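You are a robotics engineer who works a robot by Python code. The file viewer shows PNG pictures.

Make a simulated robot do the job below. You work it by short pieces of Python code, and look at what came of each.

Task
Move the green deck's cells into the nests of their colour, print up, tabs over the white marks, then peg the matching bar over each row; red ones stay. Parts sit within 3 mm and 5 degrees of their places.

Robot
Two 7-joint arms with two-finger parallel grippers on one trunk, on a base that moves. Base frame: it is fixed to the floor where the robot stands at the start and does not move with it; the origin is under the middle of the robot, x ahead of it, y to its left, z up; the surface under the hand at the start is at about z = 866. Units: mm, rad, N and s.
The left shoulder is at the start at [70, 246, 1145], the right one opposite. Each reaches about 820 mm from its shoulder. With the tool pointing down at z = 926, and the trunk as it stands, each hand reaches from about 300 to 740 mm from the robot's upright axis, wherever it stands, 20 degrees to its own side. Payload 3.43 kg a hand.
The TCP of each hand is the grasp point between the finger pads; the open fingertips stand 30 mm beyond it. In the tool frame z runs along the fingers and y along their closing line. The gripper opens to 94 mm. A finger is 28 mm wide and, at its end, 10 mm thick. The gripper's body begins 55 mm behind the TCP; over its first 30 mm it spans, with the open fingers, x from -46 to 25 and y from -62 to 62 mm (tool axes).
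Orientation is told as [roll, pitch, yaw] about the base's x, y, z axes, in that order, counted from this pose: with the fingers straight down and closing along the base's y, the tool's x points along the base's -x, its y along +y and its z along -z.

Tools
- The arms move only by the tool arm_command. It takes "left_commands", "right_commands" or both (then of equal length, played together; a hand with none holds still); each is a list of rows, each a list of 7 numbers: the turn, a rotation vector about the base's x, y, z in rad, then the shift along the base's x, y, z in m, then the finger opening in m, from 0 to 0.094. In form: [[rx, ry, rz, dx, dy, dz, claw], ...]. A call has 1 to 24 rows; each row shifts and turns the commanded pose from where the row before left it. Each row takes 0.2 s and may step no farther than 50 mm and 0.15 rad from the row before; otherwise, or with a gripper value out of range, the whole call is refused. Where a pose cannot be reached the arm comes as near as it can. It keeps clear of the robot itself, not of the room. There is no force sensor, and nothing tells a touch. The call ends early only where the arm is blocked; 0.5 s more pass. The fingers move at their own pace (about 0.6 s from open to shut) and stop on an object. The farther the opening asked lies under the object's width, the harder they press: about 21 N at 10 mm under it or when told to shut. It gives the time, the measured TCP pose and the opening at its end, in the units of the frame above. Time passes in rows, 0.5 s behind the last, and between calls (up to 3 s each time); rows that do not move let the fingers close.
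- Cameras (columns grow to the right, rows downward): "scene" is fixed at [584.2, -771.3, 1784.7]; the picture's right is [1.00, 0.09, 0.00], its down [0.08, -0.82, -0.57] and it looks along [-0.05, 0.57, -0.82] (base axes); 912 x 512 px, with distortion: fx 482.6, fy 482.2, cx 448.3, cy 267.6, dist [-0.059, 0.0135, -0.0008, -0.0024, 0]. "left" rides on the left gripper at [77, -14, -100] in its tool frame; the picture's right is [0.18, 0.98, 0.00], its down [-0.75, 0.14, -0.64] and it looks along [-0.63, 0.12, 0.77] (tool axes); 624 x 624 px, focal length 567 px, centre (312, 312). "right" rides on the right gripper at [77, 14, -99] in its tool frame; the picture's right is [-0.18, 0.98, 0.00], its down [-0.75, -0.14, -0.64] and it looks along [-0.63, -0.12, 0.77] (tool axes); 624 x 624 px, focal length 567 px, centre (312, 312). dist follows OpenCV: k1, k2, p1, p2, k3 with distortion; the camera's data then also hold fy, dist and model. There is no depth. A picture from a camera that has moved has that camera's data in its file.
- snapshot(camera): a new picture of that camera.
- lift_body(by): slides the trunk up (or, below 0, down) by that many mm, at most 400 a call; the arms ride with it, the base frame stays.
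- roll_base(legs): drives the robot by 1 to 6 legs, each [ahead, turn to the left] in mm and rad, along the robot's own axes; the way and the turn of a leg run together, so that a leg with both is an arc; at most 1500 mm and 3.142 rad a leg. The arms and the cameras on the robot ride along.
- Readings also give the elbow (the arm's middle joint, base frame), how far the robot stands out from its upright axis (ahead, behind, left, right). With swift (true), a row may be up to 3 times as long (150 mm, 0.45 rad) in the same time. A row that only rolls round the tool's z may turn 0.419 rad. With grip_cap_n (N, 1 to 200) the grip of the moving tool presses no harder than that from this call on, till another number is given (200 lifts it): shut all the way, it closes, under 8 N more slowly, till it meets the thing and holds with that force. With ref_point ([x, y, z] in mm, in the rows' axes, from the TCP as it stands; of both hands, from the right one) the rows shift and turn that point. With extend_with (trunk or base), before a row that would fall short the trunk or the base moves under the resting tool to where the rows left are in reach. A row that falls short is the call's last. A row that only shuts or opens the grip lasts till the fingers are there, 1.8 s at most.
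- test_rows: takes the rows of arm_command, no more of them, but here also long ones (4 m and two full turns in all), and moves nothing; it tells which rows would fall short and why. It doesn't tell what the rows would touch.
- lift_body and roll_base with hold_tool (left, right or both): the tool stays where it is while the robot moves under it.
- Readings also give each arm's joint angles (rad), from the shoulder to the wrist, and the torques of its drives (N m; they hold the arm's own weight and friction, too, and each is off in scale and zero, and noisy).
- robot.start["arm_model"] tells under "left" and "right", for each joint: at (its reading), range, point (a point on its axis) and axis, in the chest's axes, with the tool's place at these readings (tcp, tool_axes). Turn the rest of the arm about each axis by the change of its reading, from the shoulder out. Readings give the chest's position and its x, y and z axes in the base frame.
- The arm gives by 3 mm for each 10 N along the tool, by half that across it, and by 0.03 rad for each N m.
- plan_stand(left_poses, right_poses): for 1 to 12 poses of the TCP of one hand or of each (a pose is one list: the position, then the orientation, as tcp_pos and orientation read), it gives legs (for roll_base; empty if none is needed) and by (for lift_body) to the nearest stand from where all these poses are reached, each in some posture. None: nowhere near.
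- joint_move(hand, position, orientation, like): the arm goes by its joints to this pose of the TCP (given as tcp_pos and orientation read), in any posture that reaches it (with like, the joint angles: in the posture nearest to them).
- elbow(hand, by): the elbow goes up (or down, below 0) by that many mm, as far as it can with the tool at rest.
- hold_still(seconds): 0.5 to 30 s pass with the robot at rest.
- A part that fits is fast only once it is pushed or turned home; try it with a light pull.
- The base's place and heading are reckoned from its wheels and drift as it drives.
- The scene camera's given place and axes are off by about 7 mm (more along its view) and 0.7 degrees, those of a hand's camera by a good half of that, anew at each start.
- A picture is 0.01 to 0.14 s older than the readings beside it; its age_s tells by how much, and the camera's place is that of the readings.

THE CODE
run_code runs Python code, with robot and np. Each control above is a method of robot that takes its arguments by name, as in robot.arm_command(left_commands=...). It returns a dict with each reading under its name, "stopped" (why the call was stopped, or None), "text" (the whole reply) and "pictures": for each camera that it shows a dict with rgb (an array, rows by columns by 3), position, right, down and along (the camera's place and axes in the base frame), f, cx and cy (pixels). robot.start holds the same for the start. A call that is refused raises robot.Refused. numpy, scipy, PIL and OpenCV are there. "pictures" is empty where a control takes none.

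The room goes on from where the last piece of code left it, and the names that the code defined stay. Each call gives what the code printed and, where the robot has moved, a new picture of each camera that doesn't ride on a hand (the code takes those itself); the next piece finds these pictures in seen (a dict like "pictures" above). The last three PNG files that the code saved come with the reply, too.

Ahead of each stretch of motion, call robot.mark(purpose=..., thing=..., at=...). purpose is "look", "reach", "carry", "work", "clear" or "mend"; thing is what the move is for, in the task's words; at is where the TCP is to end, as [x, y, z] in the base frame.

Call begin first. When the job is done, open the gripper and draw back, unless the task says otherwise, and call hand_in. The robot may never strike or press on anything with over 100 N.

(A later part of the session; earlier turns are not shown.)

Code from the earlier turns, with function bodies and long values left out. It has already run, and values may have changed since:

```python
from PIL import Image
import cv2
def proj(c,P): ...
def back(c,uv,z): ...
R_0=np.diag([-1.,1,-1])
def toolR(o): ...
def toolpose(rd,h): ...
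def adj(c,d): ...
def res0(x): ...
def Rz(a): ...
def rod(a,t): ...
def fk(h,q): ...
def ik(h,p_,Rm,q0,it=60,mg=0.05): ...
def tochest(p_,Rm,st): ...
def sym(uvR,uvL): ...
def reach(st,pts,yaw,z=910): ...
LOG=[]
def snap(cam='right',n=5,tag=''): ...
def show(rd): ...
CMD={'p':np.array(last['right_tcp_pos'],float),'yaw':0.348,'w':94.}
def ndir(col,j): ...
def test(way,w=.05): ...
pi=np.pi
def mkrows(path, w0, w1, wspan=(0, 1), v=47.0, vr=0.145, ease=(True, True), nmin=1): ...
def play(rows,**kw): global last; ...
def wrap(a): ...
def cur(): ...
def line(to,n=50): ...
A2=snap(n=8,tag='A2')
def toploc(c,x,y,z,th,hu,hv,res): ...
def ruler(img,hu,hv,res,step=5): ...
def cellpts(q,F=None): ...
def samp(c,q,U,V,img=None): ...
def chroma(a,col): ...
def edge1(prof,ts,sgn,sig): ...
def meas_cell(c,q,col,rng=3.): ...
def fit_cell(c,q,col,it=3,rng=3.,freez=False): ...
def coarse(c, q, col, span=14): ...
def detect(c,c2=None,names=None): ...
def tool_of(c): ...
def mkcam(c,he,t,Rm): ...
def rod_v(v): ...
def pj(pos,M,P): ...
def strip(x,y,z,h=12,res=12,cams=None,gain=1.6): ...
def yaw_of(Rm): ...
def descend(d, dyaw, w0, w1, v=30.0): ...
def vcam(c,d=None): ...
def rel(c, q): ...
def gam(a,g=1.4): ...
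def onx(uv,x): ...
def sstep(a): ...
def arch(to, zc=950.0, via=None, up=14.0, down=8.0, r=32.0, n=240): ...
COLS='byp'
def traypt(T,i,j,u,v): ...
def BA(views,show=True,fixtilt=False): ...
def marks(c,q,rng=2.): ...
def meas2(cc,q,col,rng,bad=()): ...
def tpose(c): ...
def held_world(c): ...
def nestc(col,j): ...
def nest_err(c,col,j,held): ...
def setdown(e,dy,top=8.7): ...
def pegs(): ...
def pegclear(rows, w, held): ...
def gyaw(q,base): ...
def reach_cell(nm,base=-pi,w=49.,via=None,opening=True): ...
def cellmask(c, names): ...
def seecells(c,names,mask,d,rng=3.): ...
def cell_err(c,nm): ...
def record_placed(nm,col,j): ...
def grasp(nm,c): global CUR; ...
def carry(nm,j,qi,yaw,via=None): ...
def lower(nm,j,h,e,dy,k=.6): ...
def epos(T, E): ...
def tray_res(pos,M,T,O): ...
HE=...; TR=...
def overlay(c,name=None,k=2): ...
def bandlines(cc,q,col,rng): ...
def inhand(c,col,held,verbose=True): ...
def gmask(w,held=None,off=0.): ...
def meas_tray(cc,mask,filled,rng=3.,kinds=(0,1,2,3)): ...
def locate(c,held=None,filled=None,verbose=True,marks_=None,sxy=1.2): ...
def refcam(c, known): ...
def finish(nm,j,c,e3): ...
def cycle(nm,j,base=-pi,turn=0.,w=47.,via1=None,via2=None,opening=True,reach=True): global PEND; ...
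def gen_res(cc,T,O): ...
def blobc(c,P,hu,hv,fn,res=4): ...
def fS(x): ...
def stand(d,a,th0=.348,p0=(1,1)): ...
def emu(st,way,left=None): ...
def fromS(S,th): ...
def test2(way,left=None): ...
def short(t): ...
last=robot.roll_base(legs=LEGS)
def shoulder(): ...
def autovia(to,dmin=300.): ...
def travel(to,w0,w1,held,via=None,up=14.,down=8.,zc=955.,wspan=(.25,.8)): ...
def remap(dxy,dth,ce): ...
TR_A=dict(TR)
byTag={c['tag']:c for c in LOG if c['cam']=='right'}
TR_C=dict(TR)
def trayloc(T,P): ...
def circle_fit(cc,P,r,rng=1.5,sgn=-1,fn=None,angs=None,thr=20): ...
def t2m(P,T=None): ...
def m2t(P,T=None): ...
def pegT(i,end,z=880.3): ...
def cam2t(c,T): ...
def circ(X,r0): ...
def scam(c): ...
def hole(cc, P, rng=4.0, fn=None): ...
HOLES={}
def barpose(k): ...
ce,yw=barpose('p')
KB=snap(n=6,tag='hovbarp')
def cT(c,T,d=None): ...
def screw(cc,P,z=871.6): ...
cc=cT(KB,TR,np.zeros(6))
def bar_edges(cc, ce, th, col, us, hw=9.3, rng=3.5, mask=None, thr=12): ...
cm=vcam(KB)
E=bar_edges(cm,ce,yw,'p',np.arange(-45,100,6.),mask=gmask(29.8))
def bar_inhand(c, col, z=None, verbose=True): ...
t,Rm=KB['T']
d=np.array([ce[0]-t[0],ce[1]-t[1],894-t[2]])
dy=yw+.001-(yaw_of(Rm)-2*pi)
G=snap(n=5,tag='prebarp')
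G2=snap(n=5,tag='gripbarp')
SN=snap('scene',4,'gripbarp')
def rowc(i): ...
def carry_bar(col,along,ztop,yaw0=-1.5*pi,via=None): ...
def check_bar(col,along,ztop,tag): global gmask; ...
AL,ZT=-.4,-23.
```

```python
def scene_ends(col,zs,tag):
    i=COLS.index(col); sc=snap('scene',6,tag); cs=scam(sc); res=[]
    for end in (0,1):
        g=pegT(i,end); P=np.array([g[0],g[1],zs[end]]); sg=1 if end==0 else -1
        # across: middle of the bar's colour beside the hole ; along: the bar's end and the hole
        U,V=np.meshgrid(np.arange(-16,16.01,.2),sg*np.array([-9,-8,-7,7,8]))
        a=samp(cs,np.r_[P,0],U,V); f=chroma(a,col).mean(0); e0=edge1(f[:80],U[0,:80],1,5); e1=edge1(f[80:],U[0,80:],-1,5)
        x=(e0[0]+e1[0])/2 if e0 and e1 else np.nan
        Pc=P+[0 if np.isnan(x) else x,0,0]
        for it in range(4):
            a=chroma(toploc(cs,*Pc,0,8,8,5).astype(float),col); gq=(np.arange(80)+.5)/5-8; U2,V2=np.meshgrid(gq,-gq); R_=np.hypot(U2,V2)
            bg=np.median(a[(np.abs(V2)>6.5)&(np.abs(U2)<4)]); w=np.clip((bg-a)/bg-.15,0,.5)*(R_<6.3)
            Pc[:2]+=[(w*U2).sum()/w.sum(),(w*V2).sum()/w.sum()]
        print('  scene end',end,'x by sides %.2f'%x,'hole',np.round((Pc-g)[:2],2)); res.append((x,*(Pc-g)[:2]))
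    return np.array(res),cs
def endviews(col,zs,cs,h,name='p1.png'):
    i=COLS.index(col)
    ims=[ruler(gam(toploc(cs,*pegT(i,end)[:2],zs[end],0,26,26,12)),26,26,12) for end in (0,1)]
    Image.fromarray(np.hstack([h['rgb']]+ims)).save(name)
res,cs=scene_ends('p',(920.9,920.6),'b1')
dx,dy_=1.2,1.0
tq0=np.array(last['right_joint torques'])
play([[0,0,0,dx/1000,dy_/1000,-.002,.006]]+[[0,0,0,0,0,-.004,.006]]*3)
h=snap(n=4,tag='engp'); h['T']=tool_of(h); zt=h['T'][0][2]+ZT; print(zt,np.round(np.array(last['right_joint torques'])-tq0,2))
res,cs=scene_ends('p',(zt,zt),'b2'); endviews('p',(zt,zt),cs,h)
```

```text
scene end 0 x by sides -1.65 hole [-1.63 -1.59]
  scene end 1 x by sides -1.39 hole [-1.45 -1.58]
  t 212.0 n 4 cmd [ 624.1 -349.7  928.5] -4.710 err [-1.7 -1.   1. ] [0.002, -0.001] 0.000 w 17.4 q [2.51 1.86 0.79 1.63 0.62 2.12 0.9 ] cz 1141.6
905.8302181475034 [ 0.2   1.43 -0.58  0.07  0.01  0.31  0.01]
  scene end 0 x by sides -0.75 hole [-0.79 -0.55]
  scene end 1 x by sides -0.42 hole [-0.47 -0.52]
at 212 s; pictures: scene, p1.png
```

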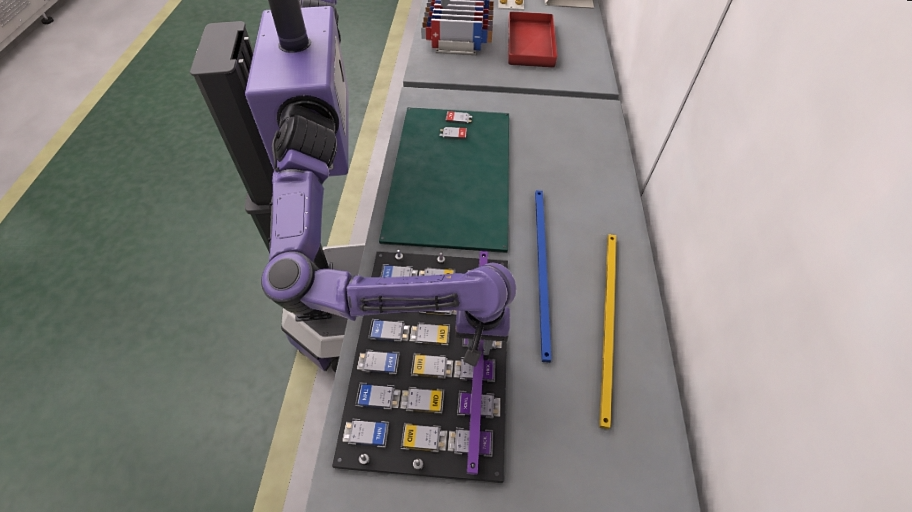

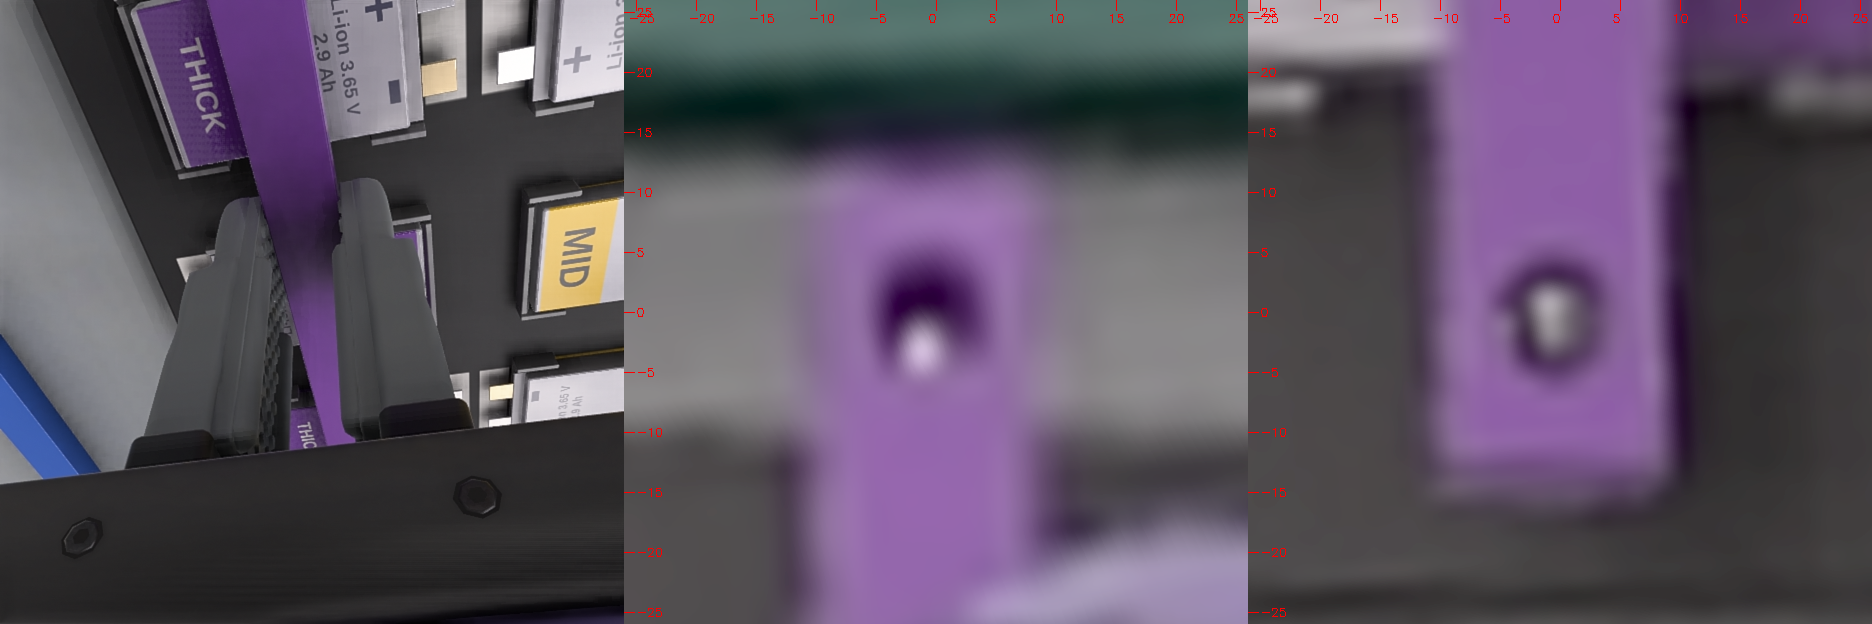

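```python
tq0=np.array(last['right_joint torques'])
play([[0,0,0,.0004,.0003,-.006,.006],[0,0,0,0,0,-.005,.006],[0,0,0,0,0,-.0033,.006]])
h=snap(n=4,tag='seatbarp'); h['T']=tool_of(h); zt=h['T'][0][2]+ZT; print(zt,np.round(np.array(last['right_joint torques'])-tq0,2))
def force(rd,rd0):
    # force at the TCP (on the hand, base axes) from the change of the joint torques
    t,Rr,ax,pt=fk('right',rd['right_joint angles']); J=np.cross(ax,t-pt).T/1000; dt=np.array(rd['right_joint torques'])-rd0['right_joint torques']
    return np.round(-np.array(rd['chest axes']).T@np.linalg.lstsq(J.T,dt,rcond=None)[0],1)
byTag={c['tag']:c for c in LOG if c['cam']=='right'}
print('force',force(last,byTag['engp']['rd']),force(last,byTag['barhovp']['rd']))
res,cs=scene_ends('p',(zt,zt),'b3'); endviews('p',(zt,zt),cs,h)
```

```text
t 213.0 n 3 cmd [ 624.5 -349.4  914.2] -4.710 err [-0.9 -1.   2.3] [0.002, -0.001] 0.000 w 17.4 q [2.52 1.87 0.74 1.62 0.63 2.08 0.92] cz 1141.7
893.5199564430592 [-0.5  -0.78 -1.07 -0.23  0.15 -0.12 -0.04]
force [-3.7 -0.6  3.3] [-2.1 -1.2  4.1]
  scene end 0 x by sides -0.47 hole [-0.14  3.21]
  scene end 1 x by sides -0.36 hole [0.11 0.55]
at 213 s; pictures: scene, p1.png
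```

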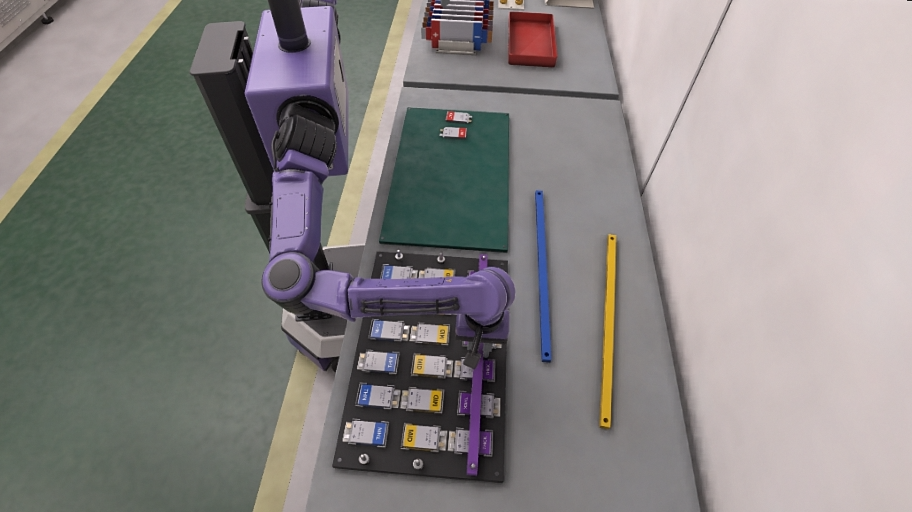

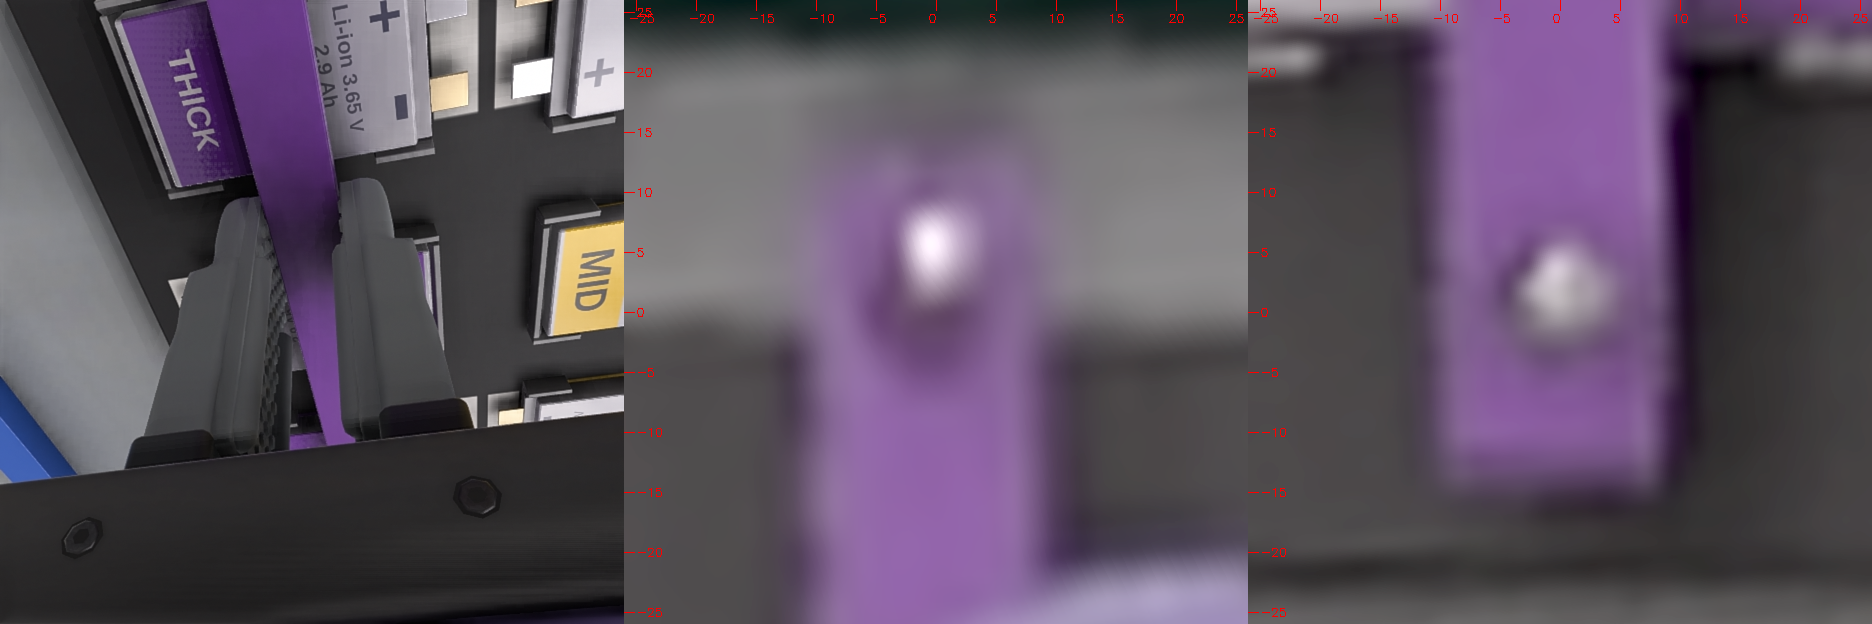

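```python
def locbar(h,ztop,verbose=True):
    global gmask
    g0=gmask
    def gm(w,held=None,off=0.):
        m=g0(w); TCc=mkcam(A2,HE,np.zeros(3),np.eye(3))
        P=np.array([[x,y,z] for x in (-90,75) for y in (-10,10) for z in (-ztop-1,-ztop+13)],float)
        cv2.fillConvexPoly(m,cv2.convexHull(np.round(proj(TCc,P)).astype(np.int32)),1); return m
    gmask=gm
    try: locate(h,verbose=verbose)
    finally: gmask=g0
    return tpose(h)[0]
def barwidth(h,col,ztop):
    cc=mkcam(h,HE,np.zeros(3),R_0); E=bar_edges(cc,np.array([0,0,ztop]),0.,col,np.arange(-21,-16,1.),9.,2.5)
    return [round(float(np.median(E[E[:,0]==sg,2])),2) for sg in (-1,1)]
hs=h; print('seat',np.round(locbar(hs,ZT),2),barwidth(hs,'p',ZT),barwidth(byTag['barhovp'],'p',ZT))
robot.mark(purpose='work',thing='purple bar',at=list(map(float,CMD['p'])))
play([[0,0,0,0,0,-.0025,.006]])
h=snap(n=4,tag='pressbarp'); print('press',np.round(locbar(h,ZT),2),barwidth(h,'p',ZT),'force',force(last,byTag['barhovp']['rd']))
```

```text
loc seatbarp [0 0 6 8 0 0] {'Y2': 2} d [-0.98 -0.06  0.14] sd [0.15 0.14 0.27] rms 0.62
seat [ 622.43 -349.96  916.66] [-8.91, 9.2] [-8.9, 9.27]
  t 213.5 n 1 cmd [ 624.5 -349.4  911.7] -4.710 err [-0.9 -1.   4.8] [0.002, -0.001] 0.000 w 17.4 q [2.52 1.86 0.74 1.62 0.64 2.07 0.92] cz 1141.4
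  loc pressbarp [0 0 6 8 0 0] {'Y2': 2} d [-0.94 -0.06  0.11] sd [0.15 0.14 0.27] rms 0.62
press [ 622.41 -349.95  916.64] [-8.91, 9.22] force [-2.8 -3.  10.4]
at 214 s; pictures: scene
```

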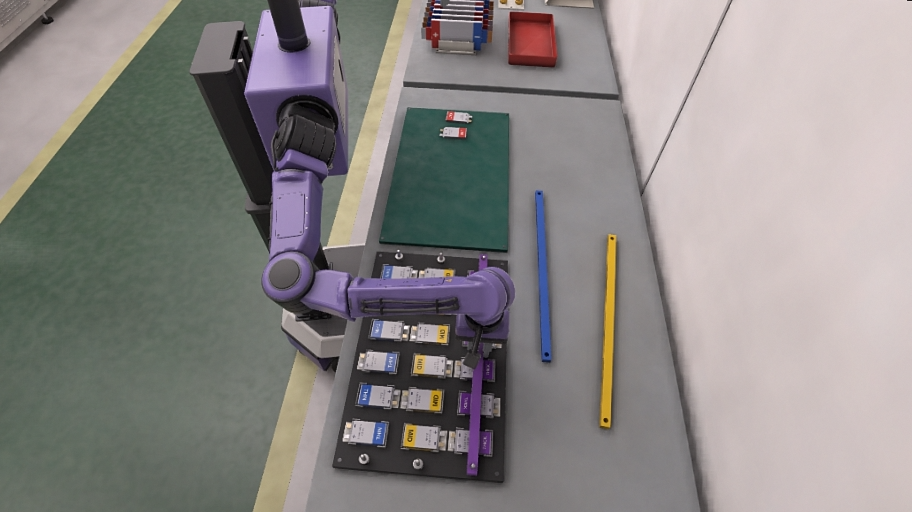

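```python
play([[0,0,0,0,0,.004,.006],[0,0,0,0,0,.003,.006]])
h=snap(n=4,tag='pullbarp'); print('pull',np.round(locbar(h,ZT),2),barwidth(h,'p',ZT),'force',force(last,byTag['barhovp']['rd']))
```

```text
t 214.5 n 2 cmd [ 624.5 -349.4  918.7] -4.710 err [-2.8 -1.5 -0.7] [0.003, -0.003] 0.000 w 17.4 q [2.52 1.86 0.75 1.62 0.63 2.08 0.92] cz 1141.1
  loc pullbarp [0 0 6 9 0 0] {'Y2': 2} d [0.28 0.41 0.68] sd [0.15 0.14 0.28] rms 0.59
pull [ 622.61 -349.81  917.75] [-8.91, 9.2] force [ 0.  -0.7 -0.9]
at 214 s; pictures: scene
```

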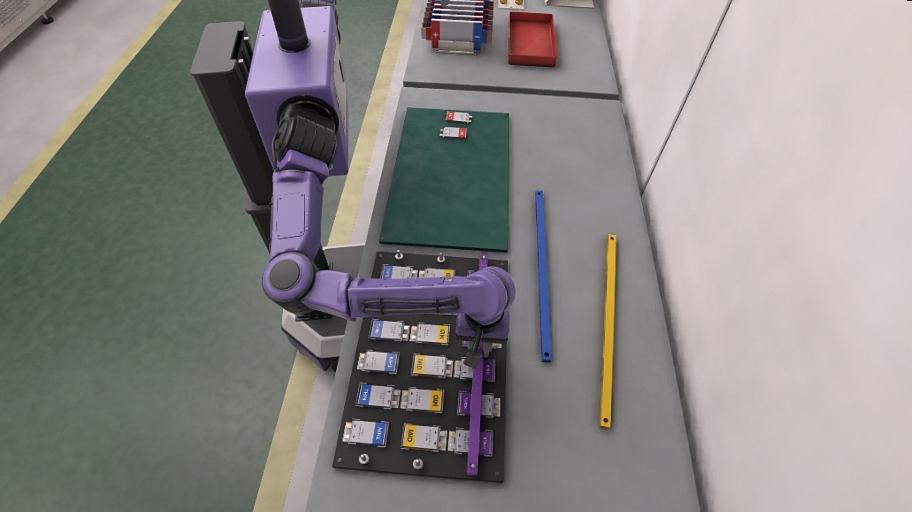

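```python
play([[0,0,0,0,0,-.0042,.006]])
h=snap(n=3,tag='seat2barp'); t=locbar(h,ZT); print(np.round(t,2),force(last,byTag['barhovp']['rd'])); assert t[2]<917.1
ce,yw=barpose('b'); print(ce,yw)
robot.mark(purpose='clear',thing='purple bar',at=list(map(float,CMD['p']+[0,0,35])))
play([[0,0,0,0,0,0,.032]]); RP=snap(n=3,tag='relbarp')
rows=mkrows(arch([ce[0],ce[1],932,yw],zc=958,up=22,down=0),32,32); print(len(rows),pegclear(rows,32,False),robot.test_rows(right_commands=rows)['text'])
robot.mark(purpose='reach',thing='blue bar',at=[float(ce[0]),float(ce[1]),894.])
play(rows)
KB=snap(n=6,tag='hovbarb'); KB['T']=tool_of(KB)
res,cs=scene_ends('p',(893.6,893.6),'b4'); endviews('p',(893.6,893.6),cs,KB)
cm=vcam(KB); E=bar_edges(cm,ce,yw,'b',np.arange(-45,100,6.),9.,mask=gmask(32)); kk=[]
for sg in (-1,1):
    e=E[E[:,0]==sg]; k=np.polyfit(e[:,1],e[:,2],1); kk.append(k); print(sg,len(e),k,np.std(np.polyval(k,e[:,1])-e[:,2]))
print(KB['T'][0],yaw_of(KB['T'][1])-2*pi)
```

```text
t 215.0 n 1 cmd [ 624.5 -349.4  914.5] -4.710 err [-1.8 -1.8  2. ] [0.002, -0.001] 0.000 w 17.4 q [2.52 1.86 0.74 1.62 0.64 2.08 0.92] cz 1141.3
  loc seat2barp [0 0 6 8 0 0] {'Y2': 2} d [-0.02  0.64  0.  ] sd [0.15 0.15 0.27] rms 0.63
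[ 622.87 -350.08  916.76] [-1.7 -1.5  3.5]
[ 761.36507822 -111.48256219  872.        ] -4.701436189389085
  t 215.5 n 1 cmd [ 624.5 -349.4  914.5] -4.710 err [-3.4 -2.9  0.5] [0.002, -0.001] 0.000 w 32.7 q [2.52 1.87 0.74 1.62 0.63 2.07 0.92] cz 1141.2
9 77.81468344730136 every row is in reach
  t 217.9 n 9 cmd [ 761.4 -111.5  932. ] -4.701 err [-0.7  1.1  1.3] [0.002, 0.002] 0.000 w 32.7 q [2.09 0.94 0.75 1.42 1.51 1.5  1.62] cz 1141.2
  scene end 0 x by sides -0.19 hole [-0.23  3.99]
  scene end 1 x by sides 0.13 hole [0.53 0.5 ]
-1 25 [ 0.00032564 -8.93736067] 0.010887776231538419
1 24 [0.00051564 9.18120764] 0.034764690663173343
[ 760.51280503 -109.69741857  933.11832613] -4.701062903309079
at 218 s; pictures: scene, p1.png
```

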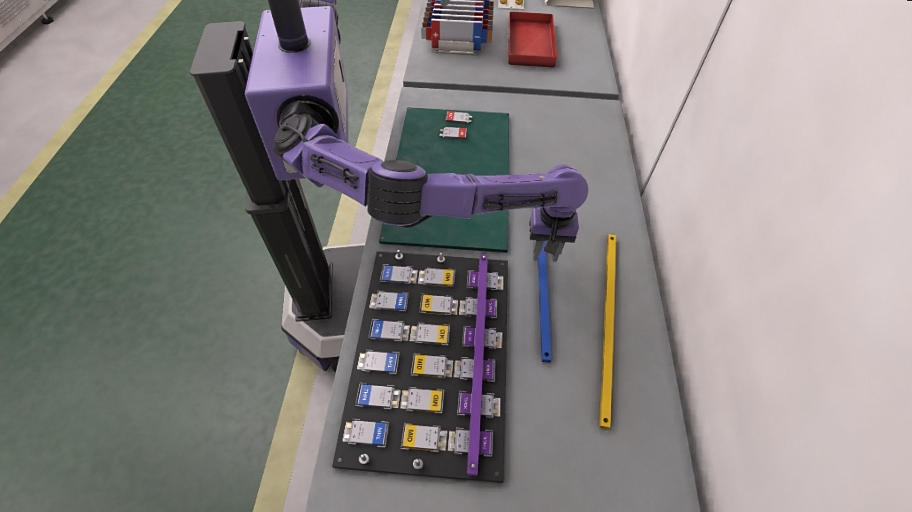

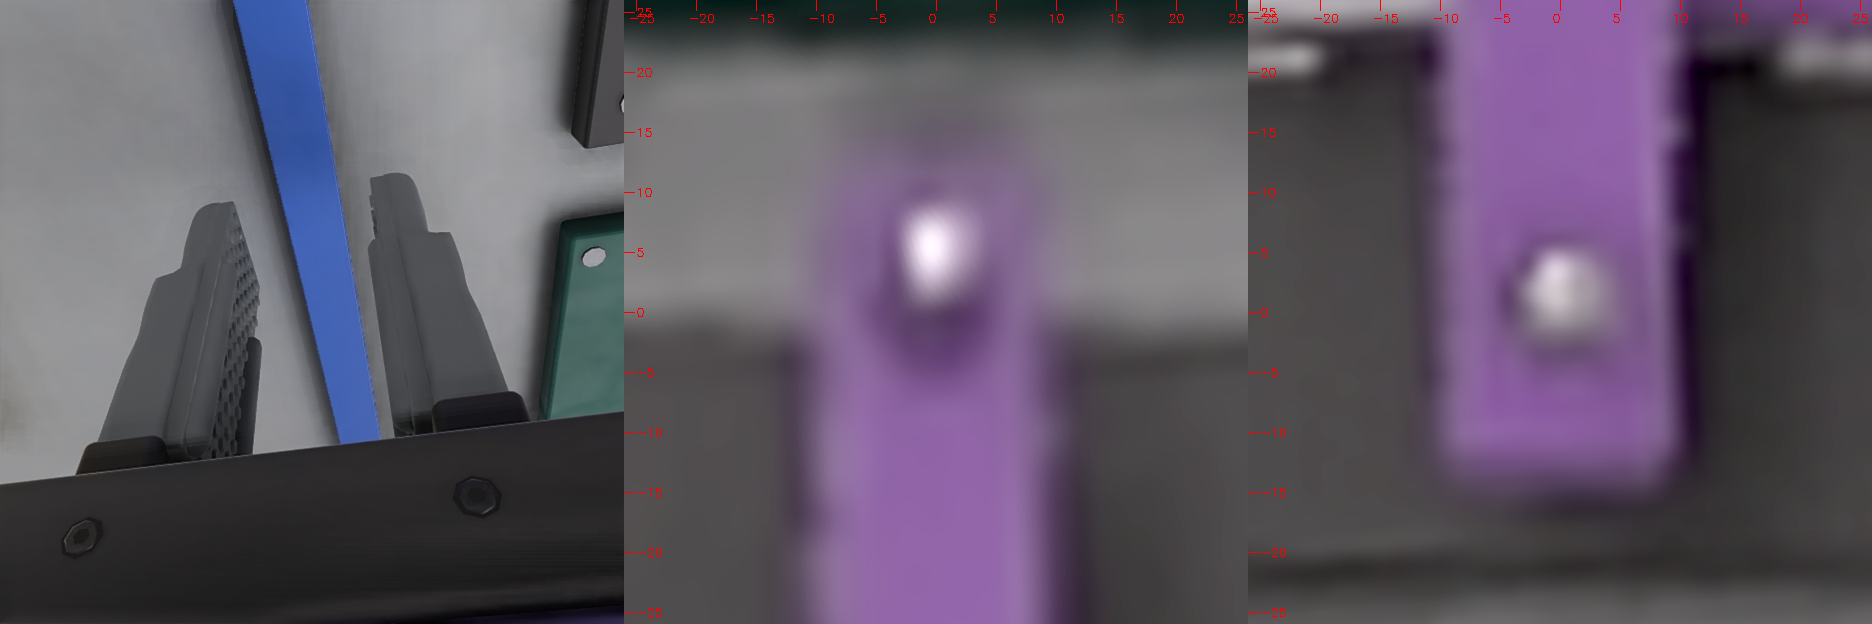

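```python
def carry_bar(col,along,ztop,yaw0=-1.5*pi,via=None):
    i=COLS.index(col); n=rowc(i); to=[n[0],n[1]-along,901+6+13.3-ztop,yaw0+TR['yaw']]
    rows=mkrows(arch(to,zc=to[2]+13,up=25,down=4,r=36,via=via),6,6,v=42.,vr=.06)
    tt=robot.test_rows(right_commands=rows[:24])['text']; assert 'every row' in tt,tt
    robot.mark(purpose='carry',thing={'p':'purple','b':'blue','y':'yellow'}[col]+' bar',at=[float(to[0]),float(to[1]),float(893.6-ztop)])
    play(rows)
t,Rm=KB['T']; err=t-CMD['p']; d=np.array([ce[0]-.12-t[0],ce[1]-t[1],894-t[2]])+np.r_[.4*err[:2],0]; dy=yw+.0004-(yaw_of(Rm)-2*pi); print(d,dy)
play(descend(d,dy,32,32,v=22.))
G=snap(n=4,tag='prebarb'); G['T']=tool_of(G); ks=bar_inhand(G,'b',872-G['T'][0][2]); print(G['T'][0])
assert abs(ks[-1][1]+9)<4
play([[0,0,0,0,0,0,.006]]); assert 16<last['right_gripper_width']<19
G2=snap(n=4,tag='gripbarb'); G2['T']=tool_of(G2); ZT=872-G2['T'][0][2]; bar_inhand(G2,'b',ZT); print(G2['T'][0])
AL=ce[1]-(G['T'][0][1]+G2['T'][0][1])/2; print('along',AL,'ztop',ZT)
carry_bar('b',AL,ZT)
h=snap(n=5,tag='barhovb'); h['T']=tool_of(h); t=locbar(h,ZT); zt=t[2]+ZT
print('hand - row centre',np.round(t-rowc(0),2),'true-cmd',np.round(t-CMD['p'],2),'yaw %.4f'%wrap(yaw_of(tpose(h)[1])-CMD['yaw']),last['right_elbow'])
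res,cs=scene_ends('b',(zt,zt),'b5'); endviews('b',(zt,zt),cs,h)
```

```text
[  0.39136391  -1.07108617 -39.11832613] 2.6713919994314494e-05
  t 218.9 n 3 cmd [ 761.8 -112.6  892.9] -4.701 err [-0.6 -0.6  0.3] [0.003, 0.0] -0.001 w 32.7 q [2.   0.93 0.76 1.4  1.52 1.4  1.66] cz 1141.2
   side -1 31 31 u -56..64 slope 0.0006 off -9.83
   side 1 30 26 u -52..64 slope 0.0011 off 8.32
[ 760.47686017 -112.50042356  892.2929015 ]
  t 219.9 n 1 cmd [ 761.8 -112.6  892.9] -4.701 err [-0.9 -0.6  0.4] [0.003, 0.0] -0.001 w 17.6 q [2.   0.94 0.76 1.4  1.52 1.4  1.66] cz 1141.2
   side -1 20 20 u -56..64 slope 0.0007 off -8.88
   side 1 8 8 u -52..-24 slope -0.0012 off 9.22
[ 760.16215922 -112.49908529  892.39198023]
along 1.0171922353070784 ztop -20.391980233021286
  t 223.5 n 13 cmd [ 426.8 -352.7  940.7] -4.710 err [-2.9 -1.   1. ] [0.0, -0.003] 0.001 w 17.6 q [2.04 2.49 1.39 2.18 0.43 2.38 0.57] cz 1142.4
  loc barhovb [ 0  0 11 12  0  0] {'Y4': 2, 'Y2': 3} d [ 0.04 -0.76  0.25] sd [0.12 0.12 0.22] rms 0.21
hand - row centre [-2.68 -2.19 61.81] true-cmd [-2.68 -1.17  1.42] yaw -0.0008 [108.1, -289.7, 1041.4]
  scene end 0 x by sides -2.37 hole [-2.9  -2.18]
  scene end 1 x by sides -2.02 hole [-2.3  -2.14]
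at 223 s; pictures: scene, p1.png
```

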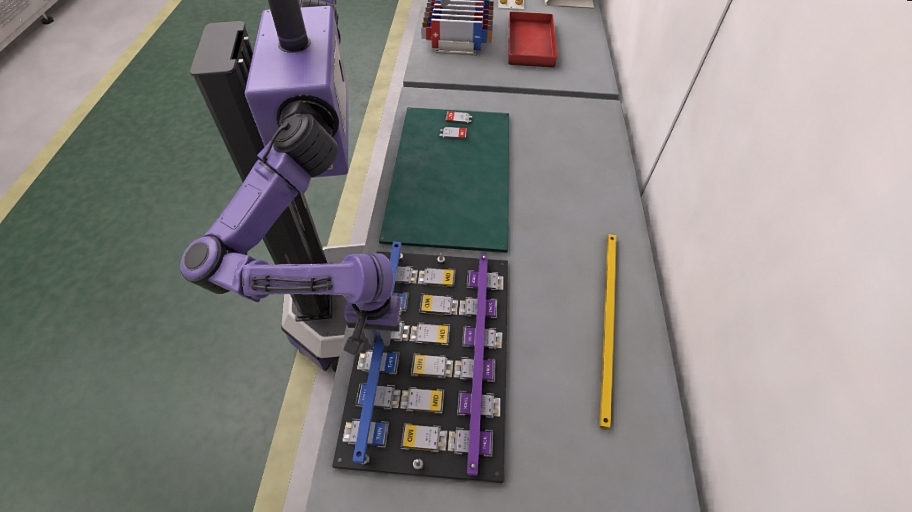

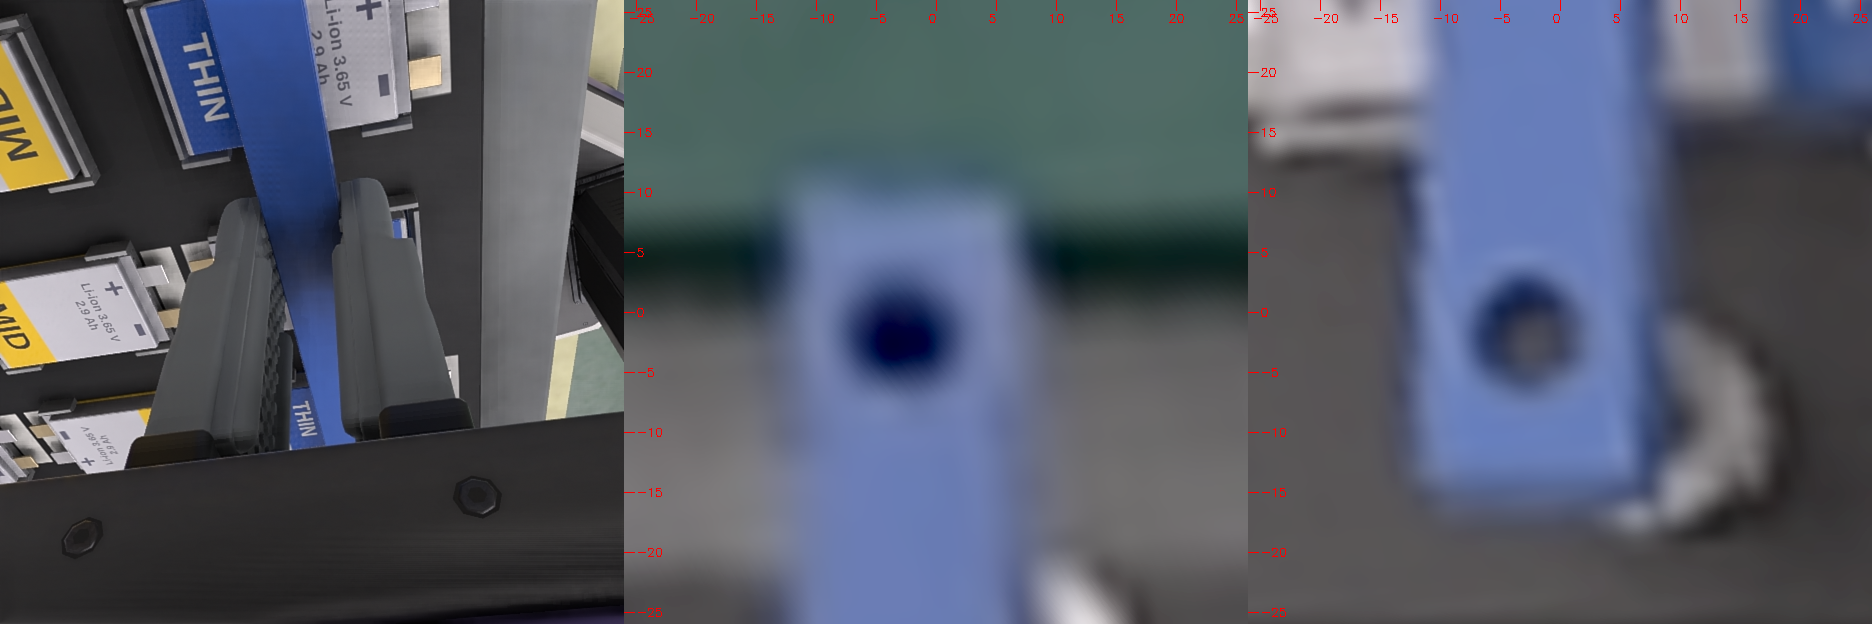

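```python
play([[0,0,0,.0022,.0018,-.002,.006],[0,0,0,0,0,-.002,.006]])
h=snap(n=4,tag='barhovb2'); h['T']=tool_of(h); t=locbar(h,ZT); zt=t[2]+ZT; hb=h
print('hand - row centre',np.round(t-rowc(0),2),'true-cmd',np.round(t-CMD['p'],2),zt)
res,cs=scene_ends('b',(zt,zt),'b6'); endviews('b',(zt,zt),cs,h)
```

```text
t 224.8 n 2 cmd [ 429.  -350.9  936.7] -4.710 err [-3.   0.5  0.9] [0.0, -0.001] 0.001 w 17.6 q [2.05 2.49 1.37 2.18 0.42 2.37 0.58] cz 1142.4
  loc barhovb2 [ 0  0 10 12  0  0] {'Y4': 2, 'Y2': 3} d [-0.11 -1.06  0.2 ] sd [0.12 0.11 0.2 ] rms 0.20
hand - row centre [-0.83 -0.28 57.58] true-cmd [-3.03 -1.07  1.19] 917.4852885464674
  scene end 0 x by sides -0.39 hole [-1.02 -0.01]
  scene end 1 x by sides -0.12 hole [-0.49 -0.17]
at 225 s; pictures: scene, p1.png
```

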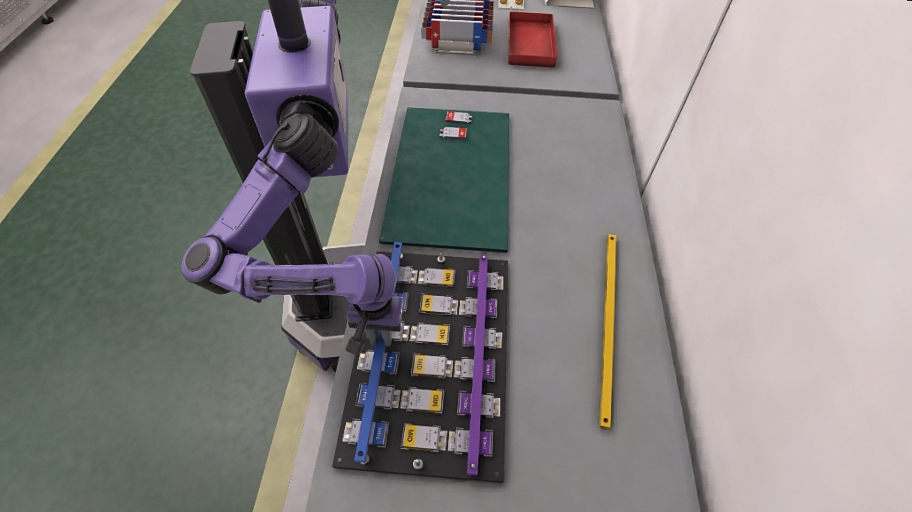

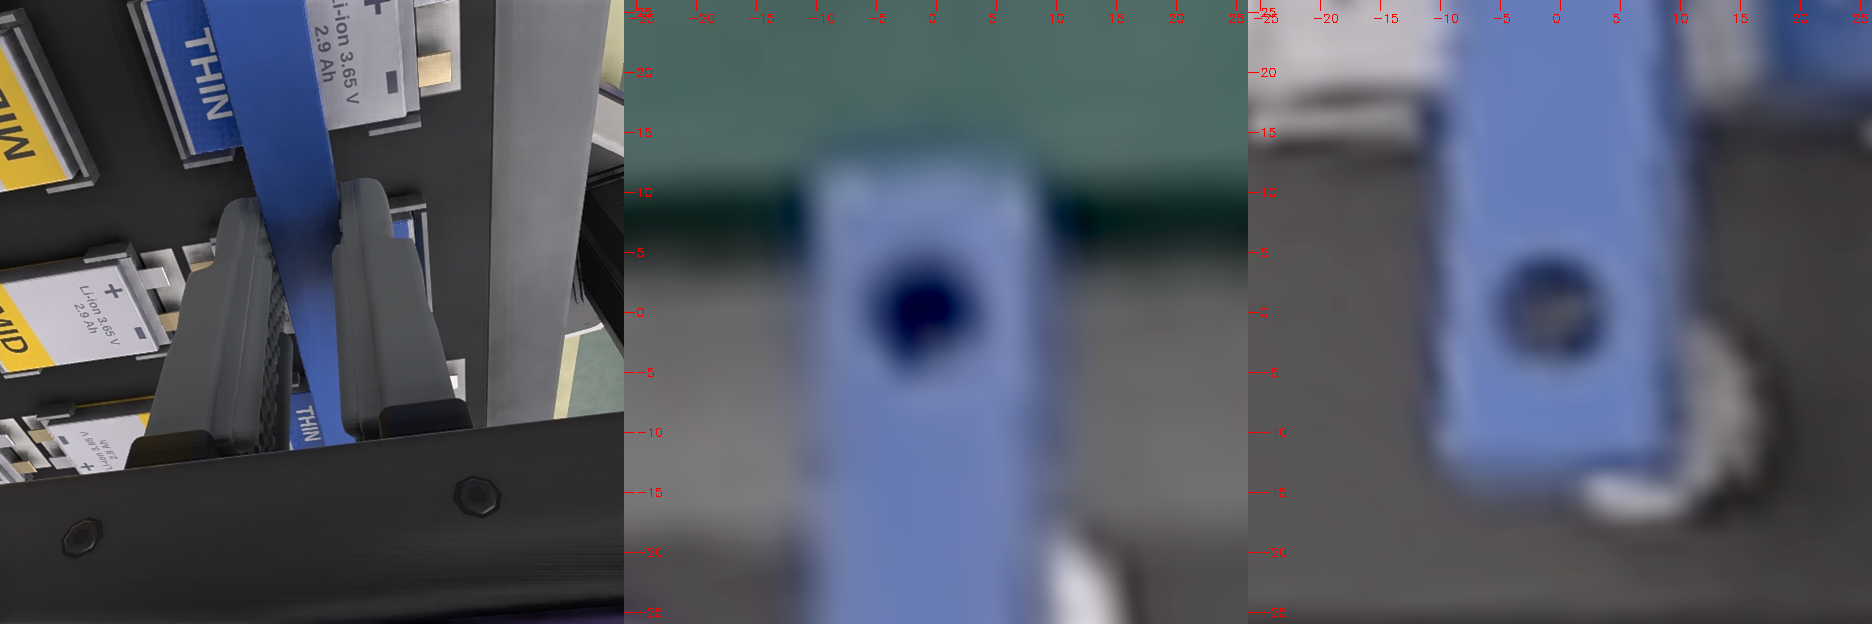

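```python
robot.mark(purpose='carry',thing='blue bar',at=[float(rowc(0)[0]),float(rowc(0)[1]),float(893.6-ZT)])
D=zt-893.6+2.
play([[0,0,0,.0003*(k==0),0,-D*f/1000,.006] for k,f in enumerate((.14,.14,.2,.22,.18,.12))])
h=snap(n=4,tag='seatbarb'); t=locbar(h,ZT); zt=t[2]+ZT
print('bar top',zt,'force',force(last,hb['rd']),barwidth(h,'b',ZT),barwidth(hb,'b',ZT))
res,cs=scene_ends('b',(zt,zt),'b7'); endviews('b',(zt,zt),cs,h)
```

```text
t 226.4 n 6 cmd [ 429.3 -350.9  910.8] -4.710 err [-3.1 -0.5  2.9] [-0.002, -0.001] 0.001 w 17.6 q [2.08 2.52 1.29 2.18 0.4  2.31 0.6 ] cz 1142.0
  loc seatbarb [0 0 4 6 0 0] {'Y2': 2} d [-0.26 -0.22  0.48] sd [0.1  0.13 0.21] rms 0.16
bar top 893.2998049947539 force [-0.5 -3.7  6. ] [-8.88, 9.16] [-8.88, 9.2]
  scene end 0 x by sides -0.14 hole [-1.23  5.27]
  scene end 1 x by sides -0.04 hole [-0.26  0.54]
at 226 s; pictures: scene, p1.png
```

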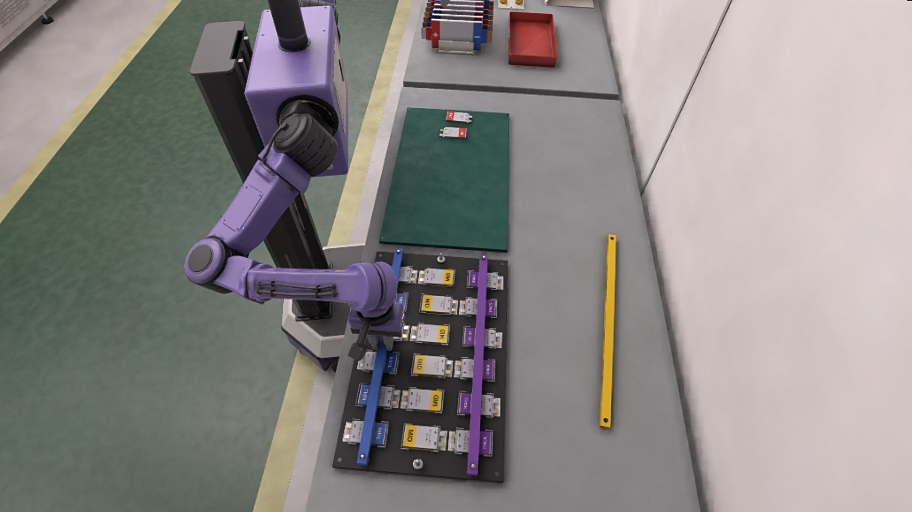

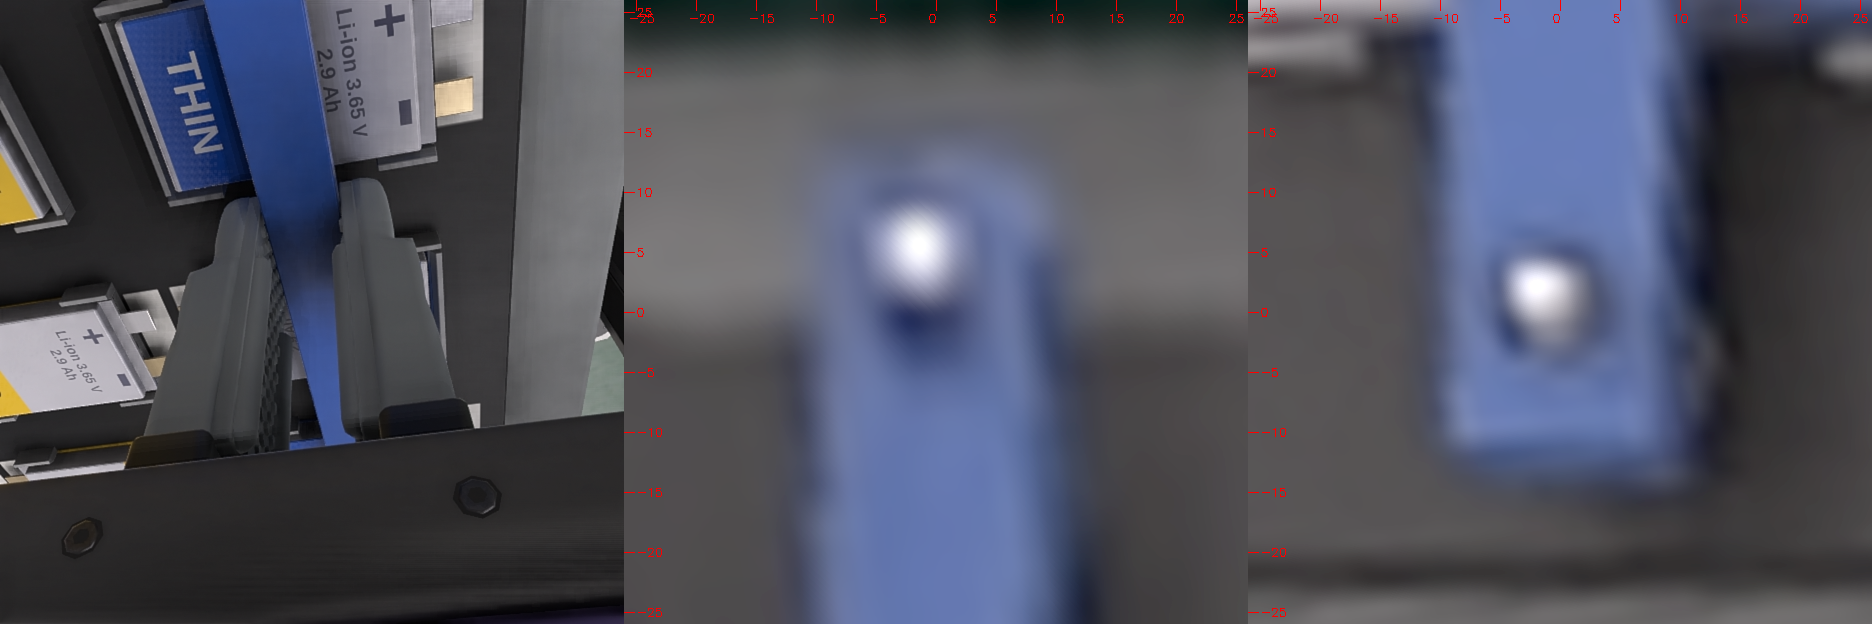

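```python
b0=np.array([*last['chest position'][:2],last['robot x, y, heading'][2]]); print(b0)
def emuC(st,way):
    return [[*(Rz(b0[2])@(Rz(-st[2])@(np.array(k[:3],float)-[st[0],st[1],0]))+[b0[0],b0[1],0]),k[3]-st[2]+b0[2]] for k in way]
ce,yw=barpose('y'); n=rowc(1); print(ce,yw)
for d,a in ((95,-.06),(105,-.08),(115,-.12)):
    st=stand(d,a,b0[2],b0[:2]); S=st[:2]+(Rz(st[2])@[70,-246,0])[:2]
    way=emuC(st,[[ce[0],ce[1],940,yw],[ce[0]+3,ce[1],892,yw],[ce[0],ce[1],957,yw],[n[0],n[1],957,-1.5*pi],[n[0]-3,n[1]-3,910,-1.5*pi]])
    print(d,a,np.round(st,3),'reach %.0f'%np.linalg.norm(ce[:2]-S),'leg %.0f'%np.hypot(354-st[0],482-st[1]),test([[*(CMD['p']+[0,0,45]),CMD['yaw']]]+way))
```

```text
[130.3   165.9     0.208]
[ 904.57133458 -243.06809564  872.        ] -4.8440433672848116
95 -0.06 [223.785 182.718   0.148] reach 607 leg 326 every row is in reach
105 -0.08 [233.794 183.452   0.128] reach 601 leg 322 every row is in reach
115 -0.12 [243.975 182.848   0.088] reach 599 leg 319 every row is in reach
at 226 s; pictures: scene
```

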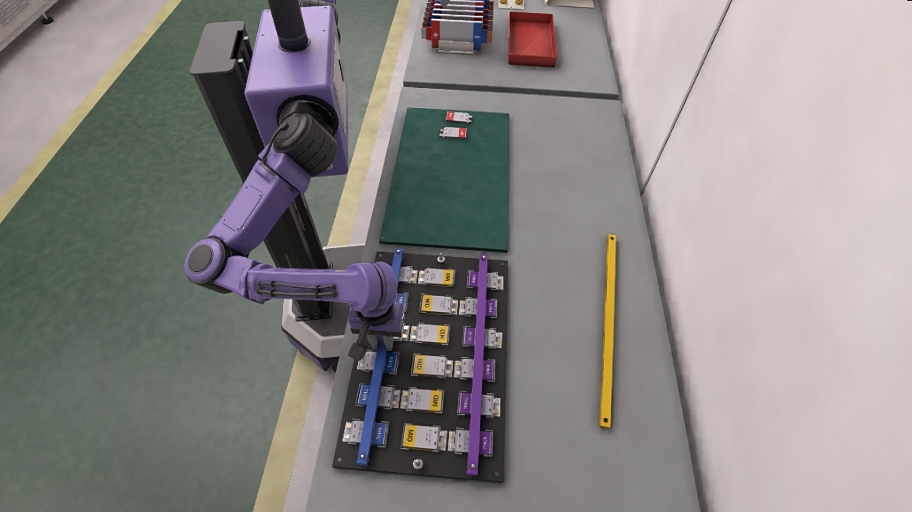

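```python
st=stand(100,-.06,b0[2],b0[:2]); to=emuC(st,[[ce[0],ce[1],936,yw]])[0]; print(st,to)
robot.mark(purpose='clear',thing='blue bar',at=list(map(float,CMD['p']+[0,0,40])))
play([[0,0,0,0,0,0,.032]]); RB=snap(n=3,tag='relbarb')
rows=mkrows(arch(to,zc=960,up=26,down=0),32,36); print(len(rows),pegclear(rows,36,False),robot.test_rows(right_commands=rows)['text'])
robot.mark(purpose='reach',thing='yellow bar',at=[float(ce[0]),float(ce[1]),894.])
play(rows); KP=snap(n=3,tag='preD'); cmd_rel=(Rz(-b0[2])@(CMD['p']-[b0[0],b0[1],0]),CMD['yaw']-b0[2])
last=robot.roll_base(legs=[[100,-.06]]); show(last); print(last['left_tcp_pos'])
KB=snap(n=6,tag='hovbary'); KB['T']=tool_of(KB)
CMD['p']=KB['T'][0].copy(); CMD['yaw']=yaw_of(KB['T'][1])-2*pi
res,cs=scene_ends('b',(893.5,893.5),'b8'); endviews('b',(893.5,893.5),cs,KB)
cm=vcam(KB); E=bar_edges(cm,ce,yw,'y',np.arange(-45,100,6.),9.,5.,mask=gmask(36)); kk=[]
for sg in (-1,1):
    e=E[E[:,0]==sg]; k=np.polyfit(e[:,1],e[:,2],1); kk.append(k); print(sg,len(e),k,np.std(np.polyval(k,e[:,1])-e[:,2]))
print(CMD,ce,yw)
```

```text
[228.70521607 183.60349713   0.148     ] [np.float64(830.534862579249), np.float64(-219.47617396686584), np.float64(936.0), np.float64(-4.784043367284811)]
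  t 226.9 n 1 cmd [ 429.3 -350.9  910.8] -4.710 err [-3.1 -0.9 -0.5] [0.0, -0.001] 0.001 w 32.7 q [2.09 2.52 1.28 2.18 0.39 2.3  0.61] cz 1141.8
12 128.74672286087628 every row is in reach
  t 229.9 n 12 cmd [ 830.5 -219.5  936. ] -4.784 err [-3.2 -1.3  0.1] [0.007, -0.004] 0.004 w 35.6 q [1.87 0.79 0.76 0.76 1.68 1.61 1.18] cz 1141.5
stop None t 231.4 tcp [904.9, -243.1, 933.3] [0.006, -0.003, 1.444] w 35.6 q [1.871, 0.792, 0.761, 0.763, 1.682, 1.606, 1.182] base [227.3, 186.3, 0.147] chest [232.3, 184.1, 1141.9]
[557.0, 619.9, 1143.9]
  scene end 0 x by sides -0.22 hole [-0.53  3.41]
  scene end 1 x by sides -0.00 hole [-0.2   0.28]
-1 25 [ 0.0005642  -9.38361247] 0.009844205252856307
1 24 [0.0005061  8.68156882] 0.025047345276416617
{'p': array([ 905.61716782, -241.4201639 ,  933.42440166]), 'yaw': np.float64(-4.839139032734623), 'w': np.float64(36.0)} [ 904.57133458 -243.06809564  872.        ] -4.8440433672848116
at 231 s; pictures: scene, p1.png
```

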